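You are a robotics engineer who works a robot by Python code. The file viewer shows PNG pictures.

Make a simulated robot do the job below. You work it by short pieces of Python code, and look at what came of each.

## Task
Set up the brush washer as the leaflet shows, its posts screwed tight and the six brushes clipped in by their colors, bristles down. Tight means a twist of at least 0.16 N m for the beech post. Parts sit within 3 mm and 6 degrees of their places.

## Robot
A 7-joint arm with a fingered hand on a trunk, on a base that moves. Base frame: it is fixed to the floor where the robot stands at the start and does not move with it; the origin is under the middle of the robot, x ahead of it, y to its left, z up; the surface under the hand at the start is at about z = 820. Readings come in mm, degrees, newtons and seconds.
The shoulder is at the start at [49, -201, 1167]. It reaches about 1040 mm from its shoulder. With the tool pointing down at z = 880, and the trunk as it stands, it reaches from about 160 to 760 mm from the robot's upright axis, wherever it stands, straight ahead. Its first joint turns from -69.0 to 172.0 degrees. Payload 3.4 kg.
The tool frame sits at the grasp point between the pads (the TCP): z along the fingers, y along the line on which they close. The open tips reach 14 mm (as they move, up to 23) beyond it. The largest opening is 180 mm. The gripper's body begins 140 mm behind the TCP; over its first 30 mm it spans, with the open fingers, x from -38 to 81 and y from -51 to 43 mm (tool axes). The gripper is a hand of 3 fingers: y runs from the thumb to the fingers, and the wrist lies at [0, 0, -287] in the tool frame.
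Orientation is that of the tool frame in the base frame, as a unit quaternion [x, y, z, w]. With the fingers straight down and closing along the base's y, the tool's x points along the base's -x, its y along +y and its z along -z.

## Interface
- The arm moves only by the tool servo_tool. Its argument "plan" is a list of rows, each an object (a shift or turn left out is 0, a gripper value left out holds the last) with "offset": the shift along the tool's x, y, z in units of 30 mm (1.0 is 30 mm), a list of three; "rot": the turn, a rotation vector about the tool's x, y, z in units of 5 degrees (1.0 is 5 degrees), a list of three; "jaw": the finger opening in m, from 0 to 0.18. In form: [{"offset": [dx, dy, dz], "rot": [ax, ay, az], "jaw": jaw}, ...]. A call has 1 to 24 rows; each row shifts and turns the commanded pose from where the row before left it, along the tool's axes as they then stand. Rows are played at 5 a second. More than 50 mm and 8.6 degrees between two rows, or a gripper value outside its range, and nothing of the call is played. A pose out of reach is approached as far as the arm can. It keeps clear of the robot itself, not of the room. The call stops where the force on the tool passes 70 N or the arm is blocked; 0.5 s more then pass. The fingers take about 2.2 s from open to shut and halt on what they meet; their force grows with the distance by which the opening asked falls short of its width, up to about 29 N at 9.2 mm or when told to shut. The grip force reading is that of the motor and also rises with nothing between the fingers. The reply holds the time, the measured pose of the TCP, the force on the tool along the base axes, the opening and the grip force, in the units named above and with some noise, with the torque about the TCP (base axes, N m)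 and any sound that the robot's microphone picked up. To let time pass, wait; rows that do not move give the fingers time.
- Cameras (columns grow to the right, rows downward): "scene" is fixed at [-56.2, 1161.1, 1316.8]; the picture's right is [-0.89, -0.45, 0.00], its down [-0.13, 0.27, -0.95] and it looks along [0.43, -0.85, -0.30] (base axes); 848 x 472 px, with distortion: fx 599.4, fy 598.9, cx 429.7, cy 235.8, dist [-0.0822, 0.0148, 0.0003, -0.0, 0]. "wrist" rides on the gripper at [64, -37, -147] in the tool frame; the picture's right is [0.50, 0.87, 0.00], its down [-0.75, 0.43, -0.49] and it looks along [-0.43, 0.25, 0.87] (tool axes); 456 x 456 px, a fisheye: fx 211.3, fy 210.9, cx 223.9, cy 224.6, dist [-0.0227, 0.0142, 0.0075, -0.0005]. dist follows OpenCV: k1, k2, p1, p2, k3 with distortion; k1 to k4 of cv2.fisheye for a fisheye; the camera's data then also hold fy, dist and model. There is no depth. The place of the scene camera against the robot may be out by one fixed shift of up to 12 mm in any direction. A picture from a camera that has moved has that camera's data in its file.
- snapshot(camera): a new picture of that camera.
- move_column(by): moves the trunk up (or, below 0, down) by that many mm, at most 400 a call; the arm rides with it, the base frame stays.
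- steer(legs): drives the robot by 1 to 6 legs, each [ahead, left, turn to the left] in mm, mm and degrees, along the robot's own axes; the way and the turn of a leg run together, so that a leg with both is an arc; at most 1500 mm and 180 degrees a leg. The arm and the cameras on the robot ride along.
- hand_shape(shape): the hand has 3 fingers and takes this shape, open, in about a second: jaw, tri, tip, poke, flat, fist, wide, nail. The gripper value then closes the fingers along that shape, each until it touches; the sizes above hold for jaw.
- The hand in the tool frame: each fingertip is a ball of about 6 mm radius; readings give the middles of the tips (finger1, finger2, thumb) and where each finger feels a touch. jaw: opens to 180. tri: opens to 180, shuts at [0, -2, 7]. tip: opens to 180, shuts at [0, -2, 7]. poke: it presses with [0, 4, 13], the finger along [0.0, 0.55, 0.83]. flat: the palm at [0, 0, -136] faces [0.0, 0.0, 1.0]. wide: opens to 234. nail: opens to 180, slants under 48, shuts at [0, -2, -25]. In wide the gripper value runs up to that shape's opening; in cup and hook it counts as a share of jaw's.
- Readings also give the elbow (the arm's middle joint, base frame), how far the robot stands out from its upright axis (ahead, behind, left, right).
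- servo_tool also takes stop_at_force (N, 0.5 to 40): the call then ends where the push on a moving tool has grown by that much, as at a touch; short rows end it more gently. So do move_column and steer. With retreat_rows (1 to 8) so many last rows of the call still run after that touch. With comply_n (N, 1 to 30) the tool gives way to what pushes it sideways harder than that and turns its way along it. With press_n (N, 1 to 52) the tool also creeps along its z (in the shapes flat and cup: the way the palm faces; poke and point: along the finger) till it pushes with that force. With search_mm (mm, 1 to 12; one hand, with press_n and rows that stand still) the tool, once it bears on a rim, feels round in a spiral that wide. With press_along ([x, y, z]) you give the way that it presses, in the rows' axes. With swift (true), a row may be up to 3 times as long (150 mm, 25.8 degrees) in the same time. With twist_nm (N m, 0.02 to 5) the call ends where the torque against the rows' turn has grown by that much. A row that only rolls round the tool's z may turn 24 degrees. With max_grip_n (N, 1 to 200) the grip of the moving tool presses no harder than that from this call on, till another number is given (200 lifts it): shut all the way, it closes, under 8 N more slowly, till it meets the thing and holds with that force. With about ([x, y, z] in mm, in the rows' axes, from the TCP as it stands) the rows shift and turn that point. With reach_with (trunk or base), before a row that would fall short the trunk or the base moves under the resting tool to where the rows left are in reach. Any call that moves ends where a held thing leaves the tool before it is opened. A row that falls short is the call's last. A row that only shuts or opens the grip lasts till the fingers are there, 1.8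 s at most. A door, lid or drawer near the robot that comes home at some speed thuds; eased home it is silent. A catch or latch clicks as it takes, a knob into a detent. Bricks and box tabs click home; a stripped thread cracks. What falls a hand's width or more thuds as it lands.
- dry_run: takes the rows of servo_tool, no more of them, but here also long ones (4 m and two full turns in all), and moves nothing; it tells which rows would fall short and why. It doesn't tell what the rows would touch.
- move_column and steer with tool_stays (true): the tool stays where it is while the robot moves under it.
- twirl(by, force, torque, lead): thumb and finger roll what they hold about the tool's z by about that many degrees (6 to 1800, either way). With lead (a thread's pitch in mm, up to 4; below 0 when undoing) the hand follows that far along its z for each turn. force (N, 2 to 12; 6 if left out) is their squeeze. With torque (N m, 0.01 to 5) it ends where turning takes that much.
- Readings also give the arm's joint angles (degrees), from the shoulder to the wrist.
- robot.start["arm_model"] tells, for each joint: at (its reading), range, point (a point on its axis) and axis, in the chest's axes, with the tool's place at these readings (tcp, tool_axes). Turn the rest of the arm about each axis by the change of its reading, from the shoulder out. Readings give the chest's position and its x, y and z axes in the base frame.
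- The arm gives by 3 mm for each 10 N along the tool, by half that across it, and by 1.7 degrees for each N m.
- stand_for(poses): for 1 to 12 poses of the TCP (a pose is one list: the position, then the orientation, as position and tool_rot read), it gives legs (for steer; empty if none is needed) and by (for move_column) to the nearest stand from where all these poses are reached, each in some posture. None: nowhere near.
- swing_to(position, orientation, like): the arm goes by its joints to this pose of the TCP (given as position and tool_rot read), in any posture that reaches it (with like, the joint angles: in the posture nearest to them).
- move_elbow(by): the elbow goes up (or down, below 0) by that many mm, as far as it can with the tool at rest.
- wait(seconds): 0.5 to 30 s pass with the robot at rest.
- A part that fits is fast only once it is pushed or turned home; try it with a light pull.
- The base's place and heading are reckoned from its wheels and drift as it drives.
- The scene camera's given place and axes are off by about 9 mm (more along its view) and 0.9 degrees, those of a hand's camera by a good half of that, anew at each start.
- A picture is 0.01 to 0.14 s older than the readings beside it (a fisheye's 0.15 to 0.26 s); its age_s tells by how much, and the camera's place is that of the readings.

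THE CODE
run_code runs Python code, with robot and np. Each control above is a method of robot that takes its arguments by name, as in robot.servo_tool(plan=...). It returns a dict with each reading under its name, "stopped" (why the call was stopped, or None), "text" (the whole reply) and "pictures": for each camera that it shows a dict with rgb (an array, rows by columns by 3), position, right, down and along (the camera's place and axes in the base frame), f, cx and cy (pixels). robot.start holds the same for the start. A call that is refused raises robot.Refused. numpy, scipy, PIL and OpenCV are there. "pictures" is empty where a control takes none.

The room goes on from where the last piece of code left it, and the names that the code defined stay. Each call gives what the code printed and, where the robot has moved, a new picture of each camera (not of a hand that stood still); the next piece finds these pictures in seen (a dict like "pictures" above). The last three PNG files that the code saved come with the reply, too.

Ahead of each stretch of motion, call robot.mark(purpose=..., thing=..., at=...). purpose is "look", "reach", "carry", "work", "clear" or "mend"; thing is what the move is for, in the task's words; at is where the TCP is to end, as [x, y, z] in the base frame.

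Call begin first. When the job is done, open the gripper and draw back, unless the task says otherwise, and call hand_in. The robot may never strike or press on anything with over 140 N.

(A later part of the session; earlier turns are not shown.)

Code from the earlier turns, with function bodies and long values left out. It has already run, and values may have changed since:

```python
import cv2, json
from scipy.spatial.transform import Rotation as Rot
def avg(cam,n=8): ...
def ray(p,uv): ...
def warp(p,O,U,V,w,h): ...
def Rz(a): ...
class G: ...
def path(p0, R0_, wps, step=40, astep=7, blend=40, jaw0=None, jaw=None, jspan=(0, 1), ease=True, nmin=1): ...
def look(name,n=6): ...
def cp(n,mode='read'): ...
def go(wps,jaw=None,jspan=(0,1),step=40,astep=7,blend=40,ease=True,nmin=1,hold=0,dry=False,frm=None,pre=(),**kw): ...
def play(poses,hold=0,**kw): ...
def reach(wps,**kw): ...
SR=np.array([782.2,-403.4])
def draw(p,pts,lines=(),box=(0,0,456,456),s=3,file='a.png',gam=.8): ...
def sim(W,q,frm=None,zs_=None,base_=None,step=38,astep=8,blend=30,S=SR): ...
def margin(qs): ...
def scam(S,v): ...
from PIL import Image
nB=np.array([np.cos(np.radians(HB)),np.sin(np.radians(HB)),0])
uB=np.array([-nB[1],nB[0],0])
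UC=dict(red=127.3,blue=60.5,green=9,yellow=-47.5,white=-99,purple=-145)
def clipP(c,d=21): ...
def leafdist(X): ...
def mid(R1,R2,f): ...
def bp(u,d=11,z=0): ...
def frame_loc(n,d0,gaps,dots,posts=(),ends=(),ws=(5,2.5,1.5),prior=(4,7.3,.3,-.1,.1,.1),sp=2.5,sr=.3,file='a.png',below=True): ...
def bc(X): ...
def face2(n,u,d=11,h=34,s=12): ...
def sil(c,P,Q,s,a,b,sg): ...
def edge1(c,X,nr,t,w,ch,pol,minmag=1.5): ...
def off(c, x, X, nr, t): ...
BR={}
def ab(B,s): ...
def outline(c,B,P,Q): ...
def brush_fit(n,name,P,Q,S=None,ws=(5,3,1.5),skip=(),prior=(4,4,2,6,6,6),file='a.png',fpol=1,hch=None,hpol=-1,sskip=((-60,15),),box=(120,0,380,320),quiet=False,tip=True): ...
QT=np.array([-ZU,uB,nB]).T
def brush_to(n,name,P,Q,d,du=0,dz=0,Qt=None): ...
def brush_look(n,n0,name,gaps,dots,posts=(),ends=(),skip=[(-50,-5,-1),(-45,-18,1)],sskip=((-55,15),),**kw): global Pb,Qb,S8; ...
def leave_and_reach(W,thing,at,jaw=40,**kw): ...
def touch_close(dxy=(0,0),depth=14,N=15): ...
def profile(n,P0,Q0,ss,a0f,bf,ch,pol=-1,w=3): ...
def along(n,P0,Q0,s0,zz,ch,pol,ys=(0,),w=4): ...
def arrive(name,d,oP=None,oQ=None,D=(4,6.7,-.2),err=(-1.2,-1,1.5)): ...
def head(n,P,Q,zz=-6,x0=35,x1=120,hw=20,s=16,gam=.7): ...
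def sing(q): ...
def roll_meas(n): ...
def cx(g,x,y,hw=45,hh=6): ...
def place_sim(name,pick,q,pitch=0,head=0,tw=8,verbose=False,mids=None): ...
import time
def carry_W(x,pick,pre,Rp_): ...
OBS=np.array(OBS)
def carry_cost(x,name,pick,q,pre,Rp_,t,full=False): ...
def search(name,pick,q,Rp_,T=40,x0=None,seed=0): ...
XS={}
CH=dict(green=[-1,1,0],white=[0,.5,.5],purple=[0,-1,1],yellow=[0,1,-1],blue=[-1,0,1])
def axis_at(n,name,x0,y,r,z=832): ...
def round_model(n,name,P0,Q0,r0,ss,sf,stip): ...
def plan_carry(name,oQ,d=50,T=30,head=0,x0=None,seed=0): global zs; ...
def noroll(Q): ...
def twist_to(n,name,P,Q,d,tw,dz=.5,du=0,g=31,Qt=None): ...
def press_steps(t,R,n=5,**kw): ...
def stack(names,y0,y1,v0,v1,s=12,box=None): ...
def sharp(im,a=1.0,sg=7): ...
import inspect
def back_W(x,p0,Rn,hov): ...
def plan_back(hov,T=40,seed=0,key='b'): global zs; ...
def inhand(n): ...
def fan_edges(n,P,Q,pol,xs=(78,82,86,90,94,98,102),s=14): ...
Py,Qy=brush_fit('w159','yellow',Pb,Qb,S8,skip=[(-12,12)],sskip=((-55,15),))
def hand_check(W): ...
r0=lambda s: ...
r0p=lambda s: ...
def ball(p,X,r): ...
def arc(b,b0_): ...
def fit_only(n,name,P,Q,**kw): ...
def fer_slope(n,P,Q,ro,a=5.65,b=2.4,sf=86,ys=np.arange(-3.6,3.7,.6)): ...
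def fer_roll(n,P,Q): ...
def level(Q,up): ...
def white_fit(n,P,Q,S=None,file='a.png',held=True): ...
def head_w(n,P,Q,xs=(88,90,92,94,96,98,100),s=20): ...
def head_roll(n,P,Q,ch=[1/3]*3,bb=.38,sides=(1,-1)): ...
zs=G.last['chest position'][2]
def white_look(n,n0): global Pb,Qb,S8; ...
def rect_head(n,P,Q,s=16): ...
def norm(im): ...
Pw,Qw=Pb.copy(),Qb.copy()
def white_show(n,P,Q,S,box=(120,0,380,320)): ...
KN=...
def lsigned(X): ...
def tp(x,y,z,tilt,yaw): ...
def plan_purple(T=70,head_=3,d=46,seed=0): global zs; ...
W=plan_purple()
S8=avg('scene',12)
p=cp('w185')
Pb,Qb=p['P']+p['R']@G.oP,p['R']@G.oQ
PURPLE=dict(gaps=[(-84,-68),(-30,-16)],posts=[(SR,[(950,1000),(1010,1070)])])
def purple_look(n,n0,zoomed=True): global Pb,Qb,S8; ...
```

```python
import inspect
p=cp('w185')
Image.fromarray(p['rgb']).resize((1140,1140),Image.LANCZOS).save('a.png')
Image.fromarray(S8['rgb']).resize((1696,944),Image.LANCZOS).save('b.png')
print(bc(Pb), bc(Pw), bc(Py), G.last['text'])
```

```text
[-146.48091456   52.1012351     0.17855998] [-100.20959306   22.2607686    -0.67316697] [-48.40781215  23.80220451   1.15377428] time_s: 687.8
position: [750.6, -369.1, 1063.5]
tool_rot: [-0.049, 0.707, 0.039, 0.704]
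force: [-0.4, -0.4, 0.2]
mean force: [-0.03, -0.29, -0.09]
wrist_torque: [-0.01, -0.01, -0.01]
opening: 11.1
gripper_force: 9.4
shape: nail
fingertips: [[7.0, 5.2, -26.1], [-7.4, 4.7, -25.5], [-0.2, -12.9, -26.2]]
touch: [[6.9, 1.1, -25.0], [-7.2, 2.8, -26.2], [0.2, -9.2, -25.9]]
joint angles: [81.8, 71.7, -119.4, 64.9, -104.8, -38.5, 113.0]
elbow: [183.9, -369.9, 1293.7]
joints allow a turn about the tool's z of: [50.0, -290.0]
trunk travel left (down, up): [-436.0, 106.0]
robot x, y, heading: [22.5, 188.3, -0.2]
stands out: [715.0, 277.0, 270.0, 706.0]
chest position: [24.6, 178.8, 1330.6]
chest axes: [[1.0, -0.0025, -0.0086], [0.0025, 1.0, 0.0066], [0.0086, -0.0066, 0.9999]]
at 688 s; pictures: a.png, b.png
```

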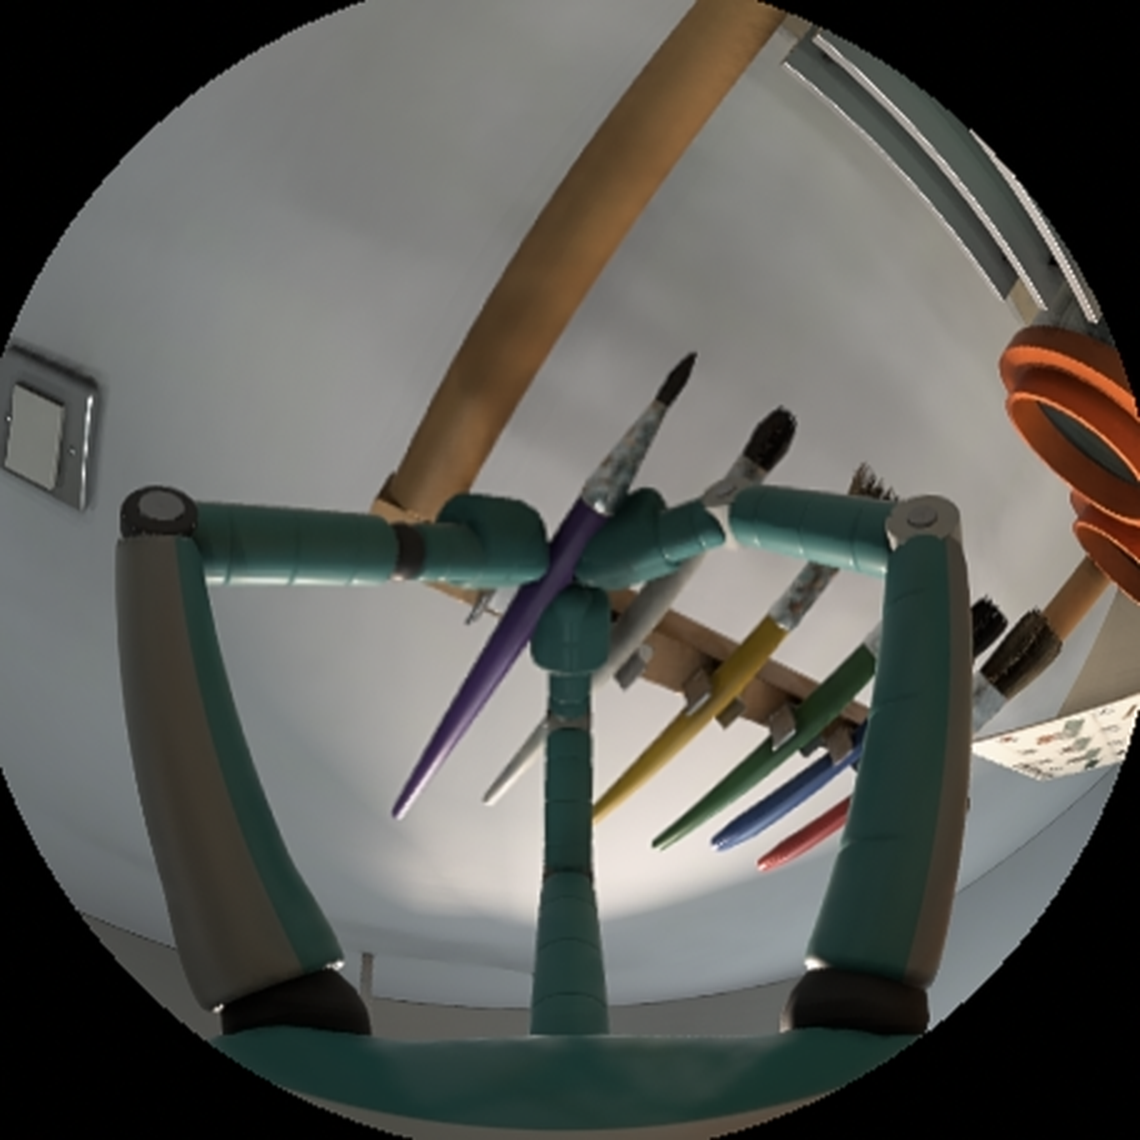

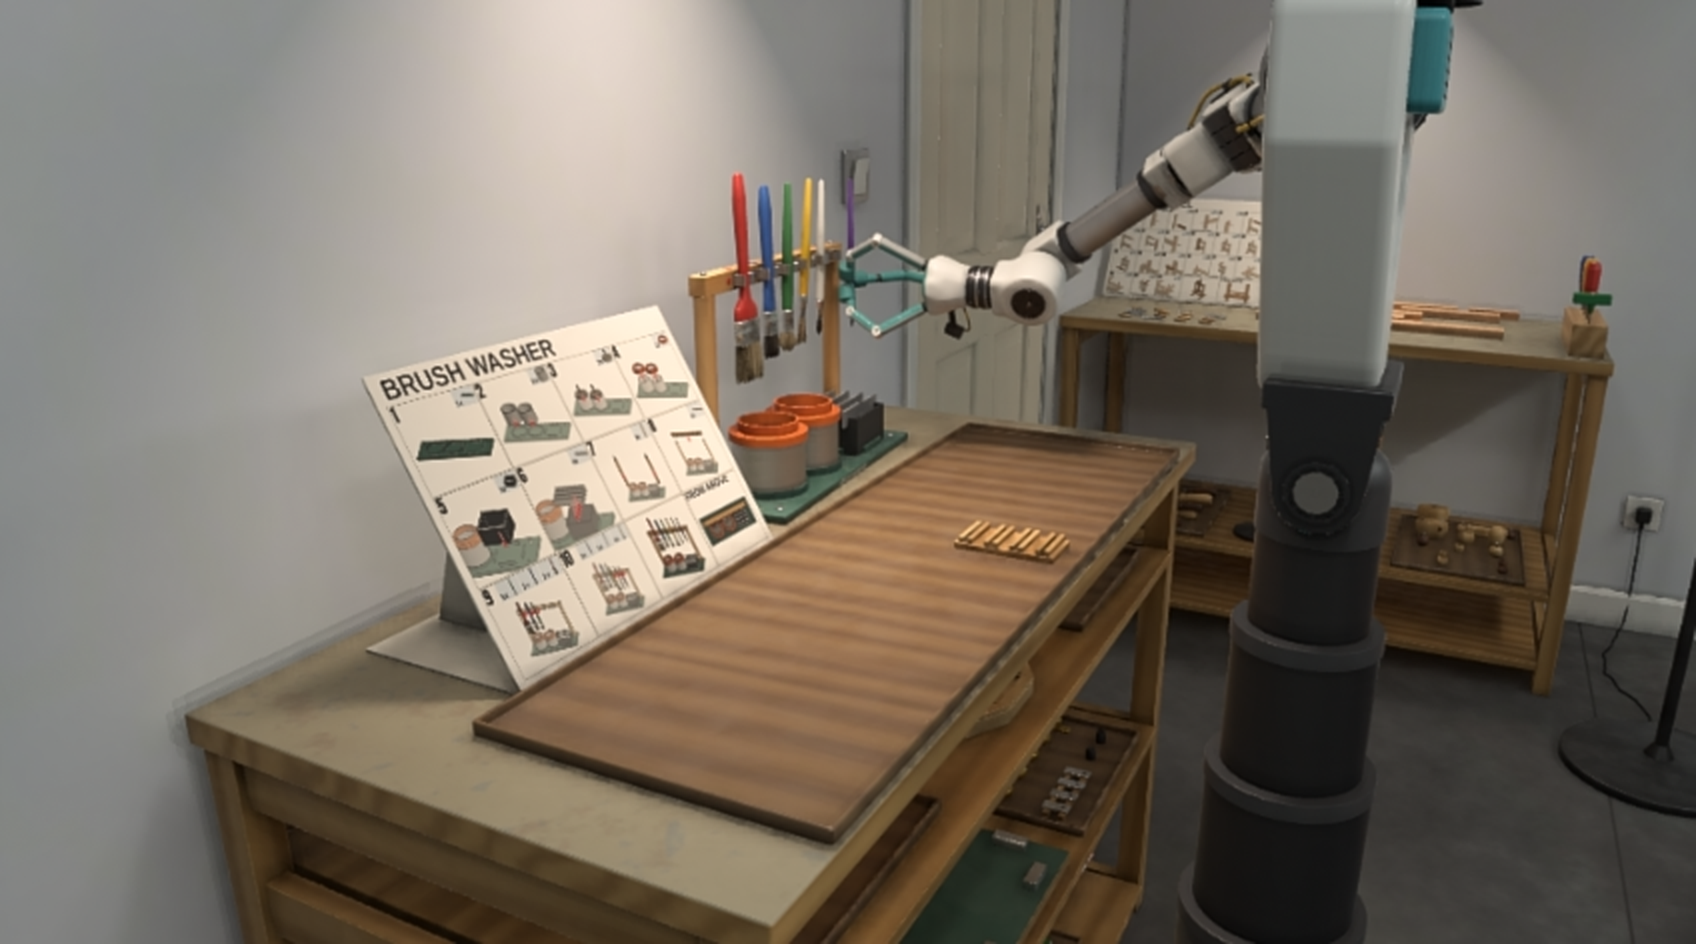

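```python
print(KN)
p=cp('w185')
oP=np.array([-36.3,-3.1,-25.0])
Pb=p['P']+p['R']@oP
print(bc(Pb))
t,R=twist_to('w185','purple',Pb,Qb,21.5,tw=0,dz=-0.3,du=0,g=-36,Qt=noroll(Qb))
print(t,R,Rot.from_matrix(R@G.cmd[1].T).as_rotvec(degrees=True))
off=p['P']-G.cmd[0]
K=KN if not isinstance(KN,dict) else np.concatenate([np.array(v).reshape(-1,3) for v in KN.values()])
for k in np.array(K).reshape(-1,3): print(k, bc(t+off+R@k).round(1))
```

```text
[array([  0., -84., -84.]), array([  0., -47., -44.]), array([ 73.,  42., -84.]), array([-73.,  42., -84.]), array([  64.,  -37., -147.]), array([  0., -18., -25.]), array([ 15.,   9., -25.]), array([-15.,   9., -25.])]
[-146.18339119   48.6763046     0.687459  ]
[ 778.54902444 -362.99003416 1061.85114057] [[ 0.00852871 -0.12393258  0.99225399]
 [ 0.01927221  0.99212614  0.12375096]
 [-0.9997779   0.01806749  0.01085002]] [ 1.99879475 -0.80415812 -0.00035804]
[  0. -84. -84.] [-228.5   75.8  -38.7]
[  0. -47. -44.] [-189.5   37.8  -37.6]
[ 73.  42. -84.] [-101.4   81.7 -109.4]
[-73.  42. -84.] [-104.1   83.2   36.6]
[  64.  -37. -147.] [-183.7  140.6 -102.5]
[  0. -18. -25.] [-159.6   20.4  -36.9]
[ 15.   9. -25.] [-132.3   21.6  -51.4]
[-15.   9. -25.] [-132.9   21.9  -21.4]
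at 688 s; pictures: none, as the robot has not moved
```

```python
t,R=twist_to('w185','purple',Pb,Qb,33.5,tw=0,dz=-0.3,du=0,g=-36,Qt=noroll(Qb))
robot.mark(purpose='carry',thing='purple brush',at=[round(float(x),1) for x in t])
r=go([(t,R)],hold=3,stop_at_force=3)
G.oP=oP
look('w186',12);S8=avg('scene',12);purple_look('w186','w185')
print(G.oP,G.D['w186'].round(2))
```

```text
t 689.3 p [ 764.7 -364.5 1063.6] z [0.992 0.125 0.017] y [-0.126  0.992  0.017] F [-0.4, 0.0, -0.3] T [0.04, 0.0, 0.01] open 11.1 gf 9.1 stop None
   q [80.3, 68.9, -118.7, 61.5, -103.7, -40.1, 115.3] tips [[7.0, 5.2, -26.1], [-7.4, 4.7, -25.5], [-0.2, -12.9, -26.2]] {'mean force': [0.21, -0.07, -0.07], 'touch': [[6.4, 1.1, -25.2], [-6.7, 2.2, -26.3], [-0.4, -8.8, -25.3]]}
   err [-1.9 -0.6  1.7] [ 0.   -0.34  0.1 ]
w186 [ 766.3 -364.4 1062.7]
w186 D [ 4.01  6.41  0.87 -0.23  0.03  0.13 -0.04  0.22] 3 22 0 med 0.08 dots []
Traceback (most recent call last):
  File "code332", line 5, in <module>
    look('w186',12);S8=avg('scene',12);purple_look('w186','w185')
                                       ~~~~~~~~~~~^^^^^^^^^^^^^^^
  File "code326", line 7, in purple_look
    print('white ferrule end',along(n,Pw,Qw,86,-2.2,[1/3]*3,-1,(-2,0,2)),'white end',along(n,Pw,Qw,106,0,[1/3]*3,1,(-1,0,1)),'yellow ferrule top',along(n,Py,Qy,44.6,-5.5,CH['yellow'],-1,(-2,-1,0)))
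                              ~~~~~^^^^^^^^^^^^^^^^^^^^^^^^^^^^^^^^^^^^^
  File "code224", line 13, in along
    X=P0+Q0@[s0,y,zz];x=edge1(p,X,Q0[:,0],Q0[:,1],w,ch,pol);o.append(np.nan if x is None else s0+off(p,x,X,Q0[:,0],Q0[:,1]))
                                                                                                 ~~~^^^^^^^^^^^^^^^^^^^^^^^
TypeError: 'numpy.ndarray' object is not callable
at 689 s; pictures: scene, wrist
```

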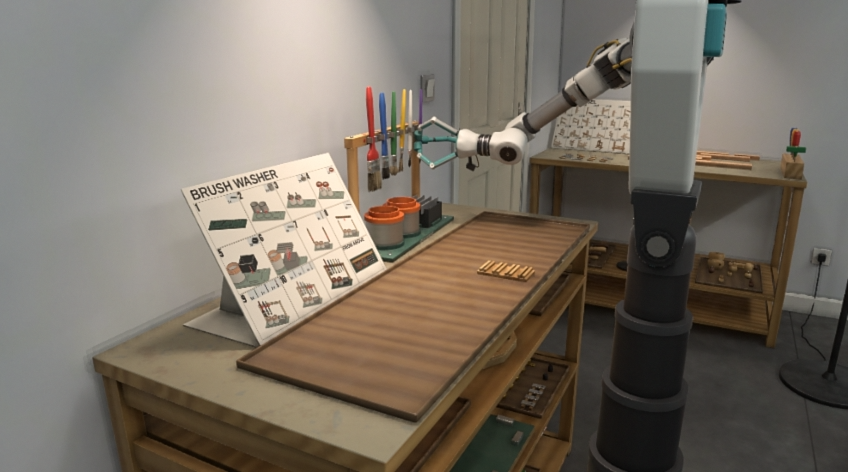

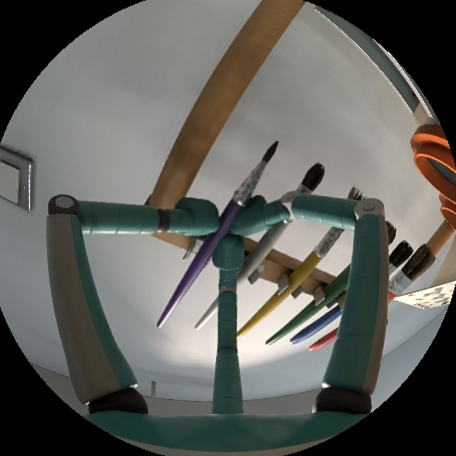

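```python
import linecache,re
found=[]
for k,v in list(linecache.cache.items()):
    if k.startswith('code') and len(v)>2:
        src=''.join(v[2])
        if re.search(r'^def off\(',src,re.M): found.append((k,src))
print([k for k,_ in found])
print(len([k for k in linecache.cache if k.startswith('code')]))
for k,src in found:
    m=re.search(r'^def off\(.*?(?=^\S)',src+'\nX',re.M|re.S);print(k,m.group(0))
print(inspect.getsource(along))
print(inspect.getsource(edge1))
```

```text
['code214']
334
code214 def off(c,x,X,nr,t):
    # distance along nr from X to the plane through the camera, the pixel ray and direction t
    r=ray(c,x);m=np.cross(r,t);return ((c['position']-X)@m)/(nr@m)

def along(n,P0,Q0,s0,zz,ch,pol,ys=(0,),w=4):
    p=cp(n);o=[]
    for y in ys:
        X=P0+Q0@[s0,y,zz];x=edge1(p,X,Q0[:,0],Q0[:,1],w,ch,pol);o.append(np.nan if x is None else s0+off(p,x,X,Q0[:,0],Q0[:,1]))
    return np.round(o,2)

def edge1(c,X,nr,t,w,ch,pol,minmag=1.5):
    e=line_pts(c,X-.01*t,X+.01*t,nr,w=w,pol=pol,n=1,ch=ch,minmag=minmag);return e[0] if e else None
at 689 s; pictures: none, as the robot has not moved
```

```python
def off(c,x,X,nr,t):
    r=ray(c,x);m=np.cross(r,t);return ((c['position']-X)@m)/(nr@m)
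print('K' in globals(), type(K))
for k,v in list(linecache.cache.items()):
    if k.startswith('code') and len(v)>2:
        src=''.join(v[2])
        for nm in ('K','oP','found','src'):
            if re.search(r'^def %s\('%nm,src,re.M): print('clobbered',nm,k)
purple_look('w186','w185')
print(G.oP,G.D['w186'].round(2))
p=cp('w186');print('by known in-hand', bc(p['P']+p['R']@oP))
```

```text
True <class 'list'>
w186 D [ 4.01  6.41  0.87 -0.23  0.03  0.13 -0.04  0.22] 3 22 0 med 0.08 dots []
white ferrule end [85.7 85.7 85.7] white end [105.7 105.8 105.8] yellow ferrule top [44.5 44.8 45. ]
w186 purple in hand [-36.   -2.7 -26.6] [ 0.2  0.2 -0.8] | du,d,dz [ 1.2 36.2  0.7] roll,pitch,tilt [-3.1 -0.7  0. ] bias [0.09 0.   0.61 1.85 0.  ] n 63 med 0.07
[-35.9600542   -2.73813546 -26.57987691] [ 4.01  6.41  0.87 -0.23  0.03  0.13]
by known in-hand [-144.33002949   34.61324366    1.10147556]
at 689 s; pictures: a.png, b.png
```

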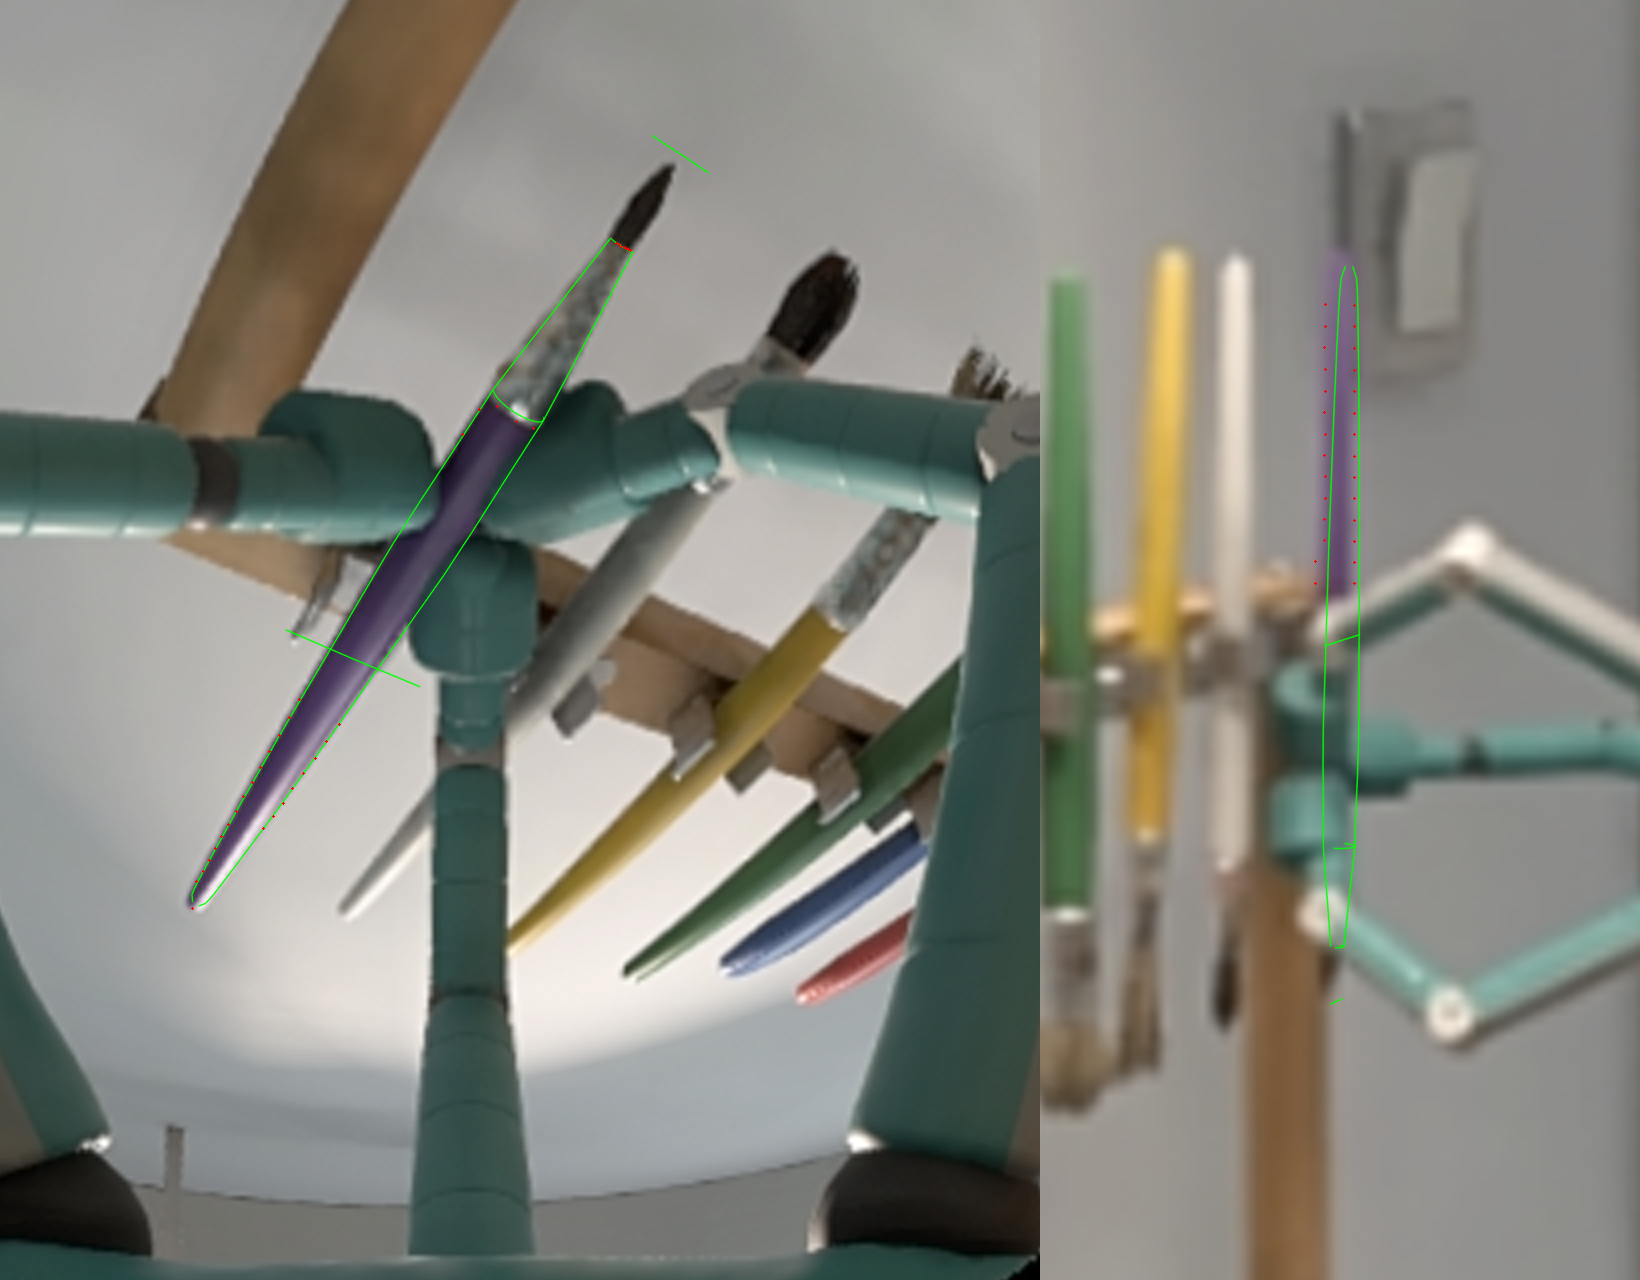

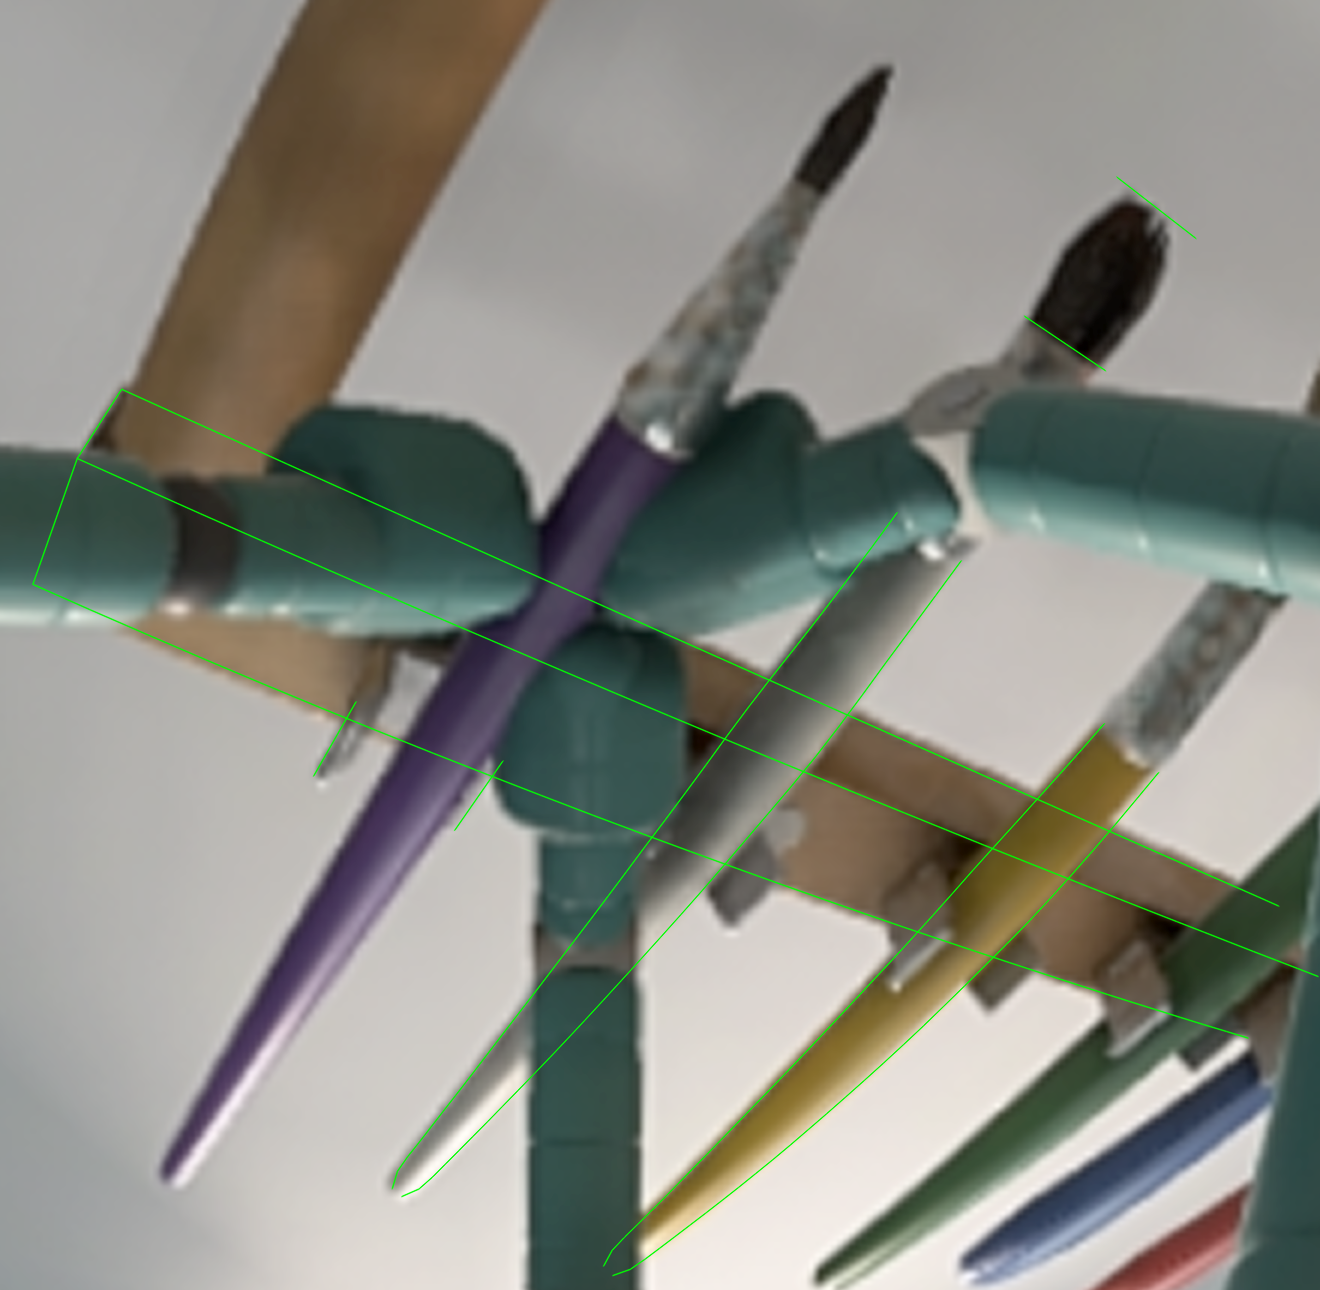

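```python
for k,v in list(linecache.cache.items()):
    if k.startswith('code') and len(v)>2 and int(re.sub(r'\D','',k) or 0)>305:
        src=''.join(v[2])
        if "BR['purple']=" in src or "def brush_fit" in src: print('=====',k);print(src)
s=12
ims=[]
for n in('w185','w186'):
    p=cp(n);P=p['P']+p['R']@G.oP;Q=p['R']@G.oQ
    for a in(50,-125):
        im=warp(p,P+Q@[a,-12,0],Q[:,0]/s,Q[:,1]/s,65*s,24*s).copy()
        for x in range(a,a+65,5):
            cv2.line(im,((x-a)*s,0),((x-a)*s,25),(0,255,0),1);cv2.putText(im,str(x),((x-a)*s+2,40),0,.45,(0,255,0),1)
        ims.append(im)
Image.fromarray(np.concatenate([np.concatenate(ims[:2][::-1],1),np.concatenate(ims[2:][::-1],1)],0)).save('a.png')
```

```text
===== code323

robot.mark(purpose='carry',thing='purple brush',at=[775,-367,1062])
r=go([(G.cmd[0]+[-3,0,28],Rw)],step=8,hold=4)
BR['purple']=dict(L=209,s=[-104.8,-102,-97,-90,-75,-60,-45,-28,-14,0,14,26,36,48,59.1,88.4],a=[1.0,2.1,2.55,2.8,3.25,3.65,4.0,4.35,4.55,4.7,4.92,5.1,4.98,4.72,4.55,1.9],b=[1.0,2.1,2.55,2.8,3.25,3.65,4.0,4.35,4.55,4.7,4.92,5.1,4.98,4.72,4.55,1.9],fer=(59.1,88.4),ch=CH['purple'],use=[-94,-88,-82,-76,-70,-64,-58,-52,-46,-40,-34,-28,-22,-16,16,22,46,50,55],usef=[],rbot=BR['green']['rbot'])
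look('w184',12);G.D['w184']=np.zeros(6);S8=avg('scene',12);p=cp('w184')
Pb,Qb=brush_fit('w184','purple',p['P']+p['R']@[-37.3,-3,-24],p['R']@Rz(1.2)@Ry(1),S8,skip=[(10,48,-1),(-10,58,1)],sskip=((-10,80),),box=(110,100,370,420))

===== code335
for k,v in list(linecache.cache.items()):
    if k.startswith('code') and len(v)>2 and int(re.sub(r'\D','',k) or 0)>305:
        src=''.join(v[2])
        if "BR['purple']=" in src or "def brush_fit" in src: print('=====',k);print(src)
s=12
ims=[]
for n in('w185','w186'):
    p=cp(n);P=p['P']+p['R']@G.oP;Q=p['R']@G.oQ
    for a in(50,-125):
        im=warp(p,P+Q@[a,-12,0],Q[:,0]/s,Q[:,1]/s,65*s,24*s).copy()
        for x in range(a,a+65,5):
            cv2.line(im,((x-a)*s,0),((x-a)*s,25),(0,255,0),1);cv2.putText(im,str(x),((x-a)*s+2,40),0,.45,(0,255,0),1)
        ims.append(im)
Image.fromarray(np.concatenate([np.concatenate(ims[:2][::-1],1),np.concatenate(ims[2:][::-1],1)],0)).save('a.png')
at 689 s; pictures: a.png
```

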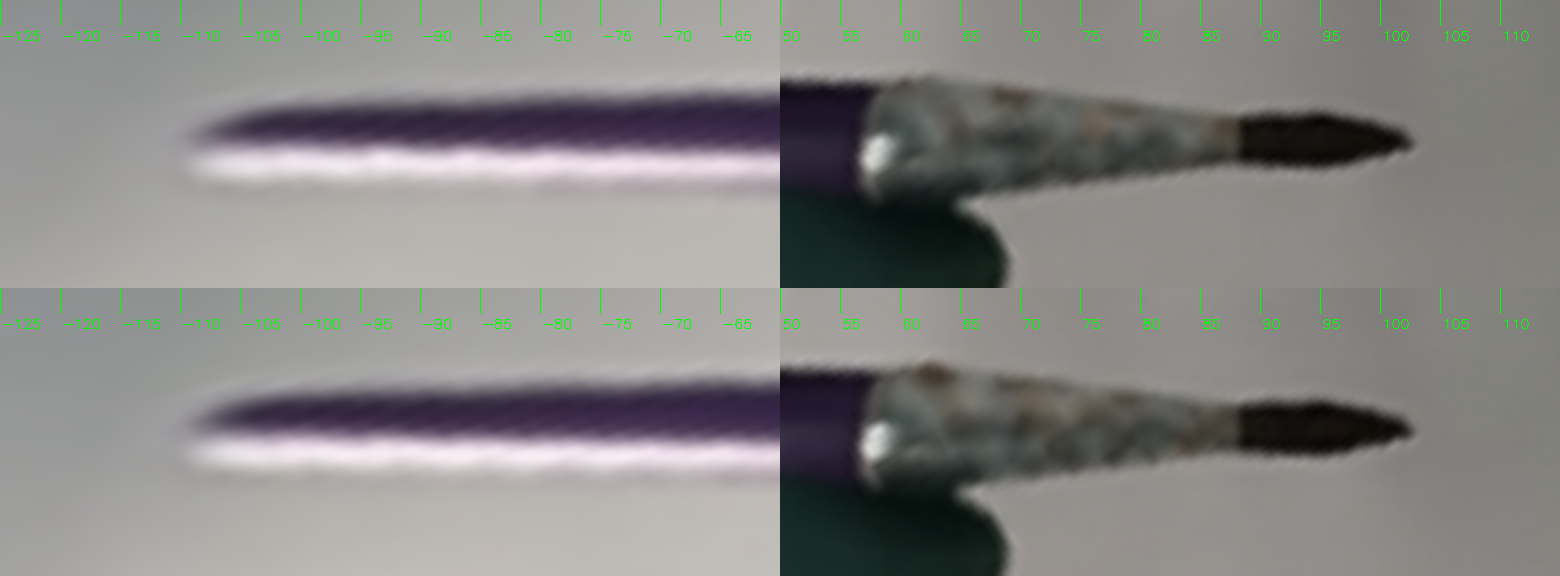

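```python
S24=avg('scene',30);c=scam(S24,G.sv)
p=cp('w186');Pp=p['P']+p['R']@oP;Qp=p['R']@G.oQ
ims=[];s=6
for nm,P,Q in(('yellow',Py,Qy),('white',Pw,Qw),('purple',Pp,Qp)):
    v=P-c['position'];v/=np.linalg.norm(v);side=np.cross(v,Q[:,0]);side/=np.linalg.norm(side)
    row=[]
    for a in(-135,65):
        im=warp(c,P+Q[:,0]*a-side*14,Q[:,0]/s,side/s,65*s,28*s).copy()
        for x in range(a,a+65,5):
            cv2.line(im,((x-a)*s,0),((x-a)*s,15),(0,255,0),1)
            if x%10==0: cv2.putText(im,str(x),((x-a)*s-10,28),0,.35,(0,255,0),1)
        row.append(im)
    ims.append(np.concatenate(row,1))
    print(nm,BR[nm]['s'][0],BR[nm]['L'])
Image.fromarray(np.concatenate(ims,0)).resize((1560,1008),Image.BICUBIC).save('a.png')
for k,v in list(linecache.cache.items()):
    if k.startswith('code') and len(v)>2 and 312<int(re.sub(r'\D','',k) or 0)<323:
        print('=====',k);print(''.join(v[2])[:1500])
```

```text
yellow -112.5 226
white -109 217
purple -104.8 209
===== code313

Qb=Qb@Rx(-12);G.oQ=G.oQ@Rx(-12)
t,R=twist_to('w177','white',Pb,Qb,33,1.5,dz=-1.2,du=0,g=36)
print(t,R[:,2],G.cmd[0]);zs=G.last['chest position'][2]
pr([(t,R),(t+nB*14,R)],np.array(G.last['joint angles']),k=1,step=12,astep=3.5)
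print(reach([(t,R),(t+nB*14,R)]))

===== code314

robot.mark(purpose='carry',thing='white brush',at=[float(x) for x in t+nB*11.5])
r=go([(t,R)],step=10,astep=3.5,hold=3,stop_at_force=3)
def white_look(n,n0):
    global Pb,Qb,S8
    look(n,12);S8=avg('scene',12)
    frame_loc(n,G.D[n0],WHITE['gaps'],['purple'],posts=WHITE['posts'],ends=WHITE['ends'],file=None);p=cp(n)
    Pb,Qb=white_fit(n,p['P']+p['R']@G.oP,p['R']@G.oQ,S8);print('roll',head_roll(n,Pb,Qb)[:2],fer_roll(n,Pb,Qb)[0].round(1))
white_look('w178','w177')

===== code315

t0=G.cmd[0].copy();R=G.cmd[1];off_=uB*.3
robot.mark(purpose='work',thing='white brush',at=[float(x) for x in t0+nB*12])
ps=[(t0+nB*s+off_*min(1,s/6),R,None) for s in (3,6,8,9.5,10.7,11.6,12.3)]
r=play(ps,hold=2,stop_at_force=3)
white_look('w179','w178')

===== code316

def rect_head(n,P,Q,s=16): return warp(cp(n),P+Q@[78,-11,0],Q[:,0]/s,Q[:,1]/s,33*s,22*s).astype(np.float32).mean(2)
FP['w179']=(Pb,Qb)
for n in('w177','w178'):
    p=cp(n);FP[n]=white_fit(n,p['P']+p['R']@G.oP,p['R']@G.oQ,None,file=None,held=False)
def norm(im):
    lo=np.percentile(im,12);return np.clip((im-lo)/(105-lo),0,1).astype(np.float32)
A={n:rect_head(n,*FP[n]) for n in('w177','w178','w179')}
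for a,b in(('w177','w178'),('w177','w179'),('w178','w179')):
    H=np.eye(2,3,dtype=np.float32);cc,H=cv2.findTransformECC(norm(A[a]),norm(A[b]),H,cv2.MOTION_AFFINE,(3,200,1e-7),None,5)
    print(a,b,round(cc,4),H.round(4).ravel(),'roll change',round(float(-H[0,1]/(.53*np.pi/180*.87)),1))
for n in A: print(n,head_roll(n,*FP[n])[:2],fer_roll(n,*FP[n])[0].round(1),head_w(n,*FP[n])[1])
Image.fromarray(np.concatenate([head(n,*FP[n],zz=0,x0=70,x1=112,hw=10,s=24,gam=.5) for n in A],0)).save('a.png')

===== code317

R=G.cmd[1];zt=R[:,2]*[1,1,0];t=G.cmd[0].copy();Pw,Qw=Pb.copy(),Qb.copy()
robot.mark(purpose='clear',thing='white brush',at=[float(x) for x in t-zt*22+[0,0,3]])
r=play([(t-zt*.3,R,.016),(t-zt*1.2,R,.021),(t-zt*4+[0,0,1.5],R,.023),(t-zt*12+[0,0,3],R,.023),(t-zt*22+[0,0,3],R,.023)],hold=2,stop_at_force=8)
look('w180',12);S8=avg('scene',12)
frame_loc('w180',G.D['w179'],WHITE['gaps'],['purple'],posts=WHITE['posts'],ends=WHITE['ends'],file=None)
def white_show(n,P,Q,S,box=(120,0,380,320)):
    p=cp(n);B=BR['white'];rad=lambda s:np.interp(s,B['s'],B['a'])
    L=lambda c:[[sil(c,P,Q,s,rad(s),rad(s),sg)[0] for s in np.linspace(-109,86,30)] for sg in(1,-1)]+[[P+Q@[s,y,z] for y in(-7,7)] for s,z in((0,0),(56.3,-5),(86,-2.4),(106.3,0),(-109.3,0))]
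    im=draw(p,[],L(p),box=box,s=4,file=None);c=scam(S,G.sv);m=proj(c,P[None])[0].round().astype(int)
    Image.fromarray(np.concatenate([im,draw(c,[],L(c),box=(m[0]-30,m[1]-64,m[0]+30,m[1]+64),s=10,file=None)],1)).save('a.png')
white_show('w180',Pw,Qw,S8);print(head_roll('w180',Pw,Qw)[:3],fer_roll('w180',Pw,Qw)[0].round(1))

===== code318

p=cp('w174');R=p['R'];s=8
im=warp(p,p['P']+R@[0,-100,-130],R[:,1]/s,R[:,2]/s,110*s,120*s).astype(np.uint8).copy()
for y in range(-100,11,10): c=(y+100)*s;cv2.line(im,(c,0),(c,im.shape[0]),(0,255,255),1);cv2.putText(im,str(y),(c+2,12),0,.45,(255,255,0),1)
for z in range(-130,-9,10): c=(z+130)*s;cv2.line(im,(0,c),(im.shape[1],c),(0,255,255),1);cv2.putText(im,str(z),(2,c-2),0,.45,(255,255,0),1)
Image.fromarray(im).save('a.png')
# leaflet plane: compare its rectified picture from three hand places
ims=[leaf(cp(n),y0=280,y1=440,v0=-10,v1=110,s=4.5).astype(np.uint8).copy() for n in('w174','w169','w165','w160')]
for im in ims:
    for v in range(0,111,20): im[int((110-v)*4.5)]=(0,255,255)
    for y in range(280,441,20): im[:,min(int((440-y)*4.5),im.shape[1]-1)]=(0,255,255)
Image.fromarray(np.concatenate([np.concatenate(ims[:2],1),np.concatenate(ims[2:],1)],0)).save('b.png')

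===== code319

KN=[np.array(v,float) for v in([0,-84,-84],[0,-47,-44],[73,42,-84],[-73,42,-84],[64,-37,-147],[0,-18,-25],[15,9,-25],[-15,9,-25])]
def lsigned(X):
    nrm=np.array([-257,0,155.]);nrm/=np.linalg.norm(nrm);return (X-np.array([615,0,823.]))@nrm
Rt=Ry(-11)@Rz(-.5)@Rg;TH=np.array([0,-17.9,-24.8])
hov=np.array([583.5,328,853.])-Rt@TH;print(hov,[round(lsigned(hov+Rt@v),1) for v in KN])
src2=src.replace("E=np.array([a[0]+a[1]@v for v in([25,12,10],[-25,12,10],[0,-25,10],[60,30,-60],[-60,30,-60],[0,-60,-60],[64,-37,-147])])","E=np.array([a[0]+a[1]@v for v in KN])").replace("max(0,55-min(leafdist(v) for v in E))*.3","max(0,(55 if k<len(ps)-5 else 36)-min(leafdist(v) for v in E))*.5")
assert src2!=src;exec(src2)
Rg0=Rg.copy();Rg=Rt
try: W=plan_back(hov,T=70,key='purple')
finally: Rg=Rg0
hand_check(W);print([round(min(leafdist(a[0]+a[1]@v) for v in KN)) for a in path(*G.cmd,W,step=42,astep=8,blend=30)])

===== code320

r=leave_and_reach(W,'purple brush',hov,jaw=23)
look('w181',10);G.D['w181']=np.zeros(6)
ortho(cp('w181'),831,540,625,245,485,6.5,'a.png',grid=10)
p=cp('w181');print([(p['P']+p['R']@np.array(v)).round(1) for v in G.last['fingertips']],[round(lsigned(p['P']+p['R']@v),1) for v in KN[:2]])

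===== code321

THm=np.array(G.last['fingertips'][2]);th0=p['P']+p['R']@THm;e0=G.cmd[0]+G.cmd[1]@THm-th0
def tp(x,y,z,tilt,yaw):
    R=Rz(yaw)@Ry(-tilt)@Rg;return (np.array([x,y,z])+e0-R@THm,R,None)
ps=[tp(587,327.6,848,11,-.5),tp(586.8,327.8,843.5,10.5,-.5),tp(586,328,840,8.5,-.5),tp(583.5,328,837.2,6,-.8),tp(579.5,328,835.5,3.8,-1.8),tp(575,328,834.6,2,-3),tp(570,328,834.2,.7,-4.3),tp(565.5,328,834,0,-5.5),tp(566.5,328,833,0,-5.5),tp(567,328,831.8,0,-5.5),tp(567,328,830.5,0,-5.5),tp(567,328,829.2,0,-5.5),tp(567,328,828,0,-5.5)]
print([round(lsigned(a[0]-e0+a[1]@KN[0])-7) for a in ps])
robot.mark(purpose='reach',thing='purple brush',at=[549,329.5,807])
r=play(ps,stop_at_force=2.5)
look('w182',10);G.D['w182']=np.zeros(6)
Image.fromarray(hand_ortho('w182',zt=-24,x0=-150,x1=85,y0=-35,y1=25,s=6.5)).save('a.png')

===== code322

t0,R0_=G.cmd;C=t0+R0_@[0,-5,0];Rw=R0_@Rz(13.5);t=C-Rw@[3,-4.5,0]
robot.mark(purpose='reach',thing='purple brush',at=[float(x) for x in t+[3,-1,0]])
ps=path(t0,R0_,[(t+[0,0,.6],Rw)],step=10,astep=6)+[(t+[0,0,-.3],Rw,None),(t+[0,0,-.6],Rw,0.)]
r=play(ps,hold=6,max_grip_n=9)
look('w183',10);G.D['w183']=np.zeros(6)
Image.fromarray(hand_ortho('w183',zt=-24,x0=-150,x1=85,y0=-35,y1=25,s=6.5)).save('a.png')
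at 689 s; pictures: a.png
```

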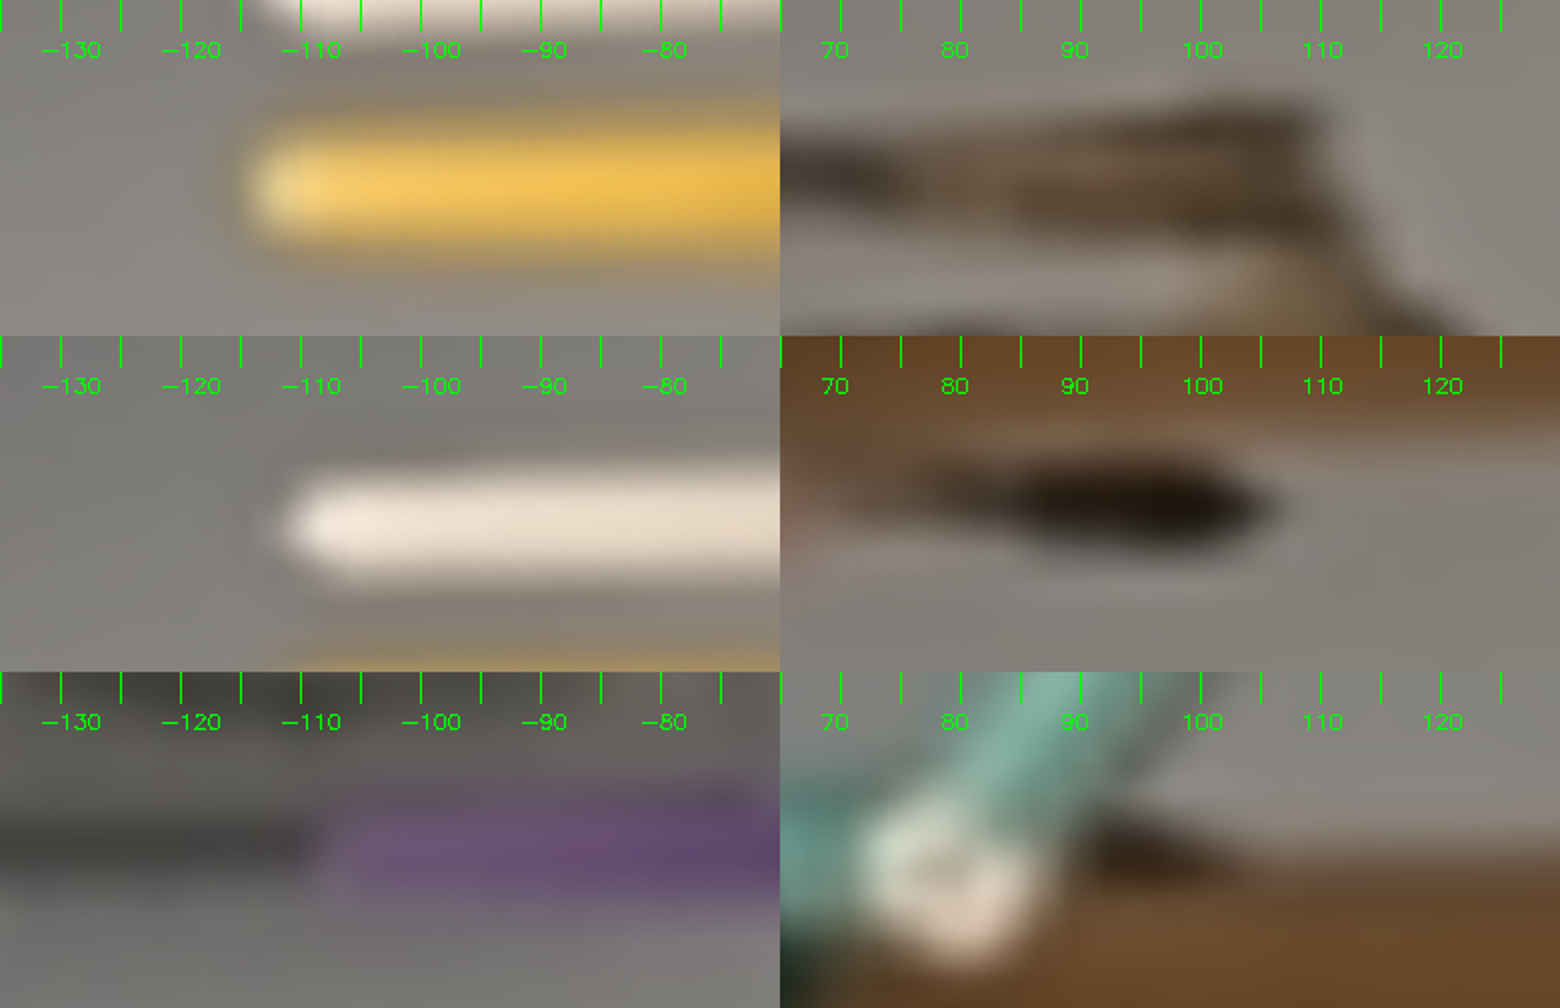

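```python
t0=G.cmd[0].copy();R=G.cmd[1];off_=-uB*.8+np.array([0,0,-1.7])
robot.mark(purpose='work',thing='purple brush',at=[float(x) for x in t0+nB*13+off_])
ps=[(t0+nB*s+off_*min(1,s/5),R,None) for s in (3,6,8.5,10.3,11.6,12.6,13.3)]
r=play(ps,hold=2,stop_at_force=3)
print(r.get('heard'))
look('w187',12);S8=avg('scene',12);purple_look('w187','w186')
p=cp('w187');print('by known in-hand', bc(p['P']+p['R']@oP))
```

```text
t 691.2 p [ 780.1 -363.7 1062.8] z [0.992 0.128 0.017] y [-0.129  0.992  0.017] F [0.2, 0.8, -0.8] T [0.02, -0.02, 0.01] open 11.1 gf 9.0 stop None
   q [79.9, 66.6, -118.5, 58.2, -104.2, -40.1, 117.2] tips [[7.0, 5.2, -26.1], [-7.4, 4.7, -25.5], [-0.2, -12.9, -26.2]] {'mean force': [-0.61, -0.31, 0.11], 'touch': [[6.6, 0.8, -24.7], [-7.8, 2.2, -25.5], [0.2, -9.2, -25.4]]}
   err [ 0.2 -0.   2.6] [ 0.   -0.34  0.26]
None
w187 [ 779.4 -364.7 1061.5]
w187 D [ 4.59  5.84  0.48 -0.19  0.02  0.14  0.1   0.21] 3 21 0 med 0.08 dots []
white ferrule end [89.  89.8  nan] white end [105.5 105.9 105.9] yellow ferrule top [44.7 44.7 44.5]
w187 purple in hand [-35.7  -3.3 -29.4] [ 0.2 -0.1 -1. ] | du,d,dz [-0.9 24.2 -0.9] roll,pitch,tilt [-3.1 -1.1 -0.2] bias [-0.04  0.    0.41  3.06  0.  ] n 57 med 0.08
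by known in-hand [-145.71365029   19.84362706   -0.29844539]
at 691 s; pictures: scene, wrist, a.png, b.png
```

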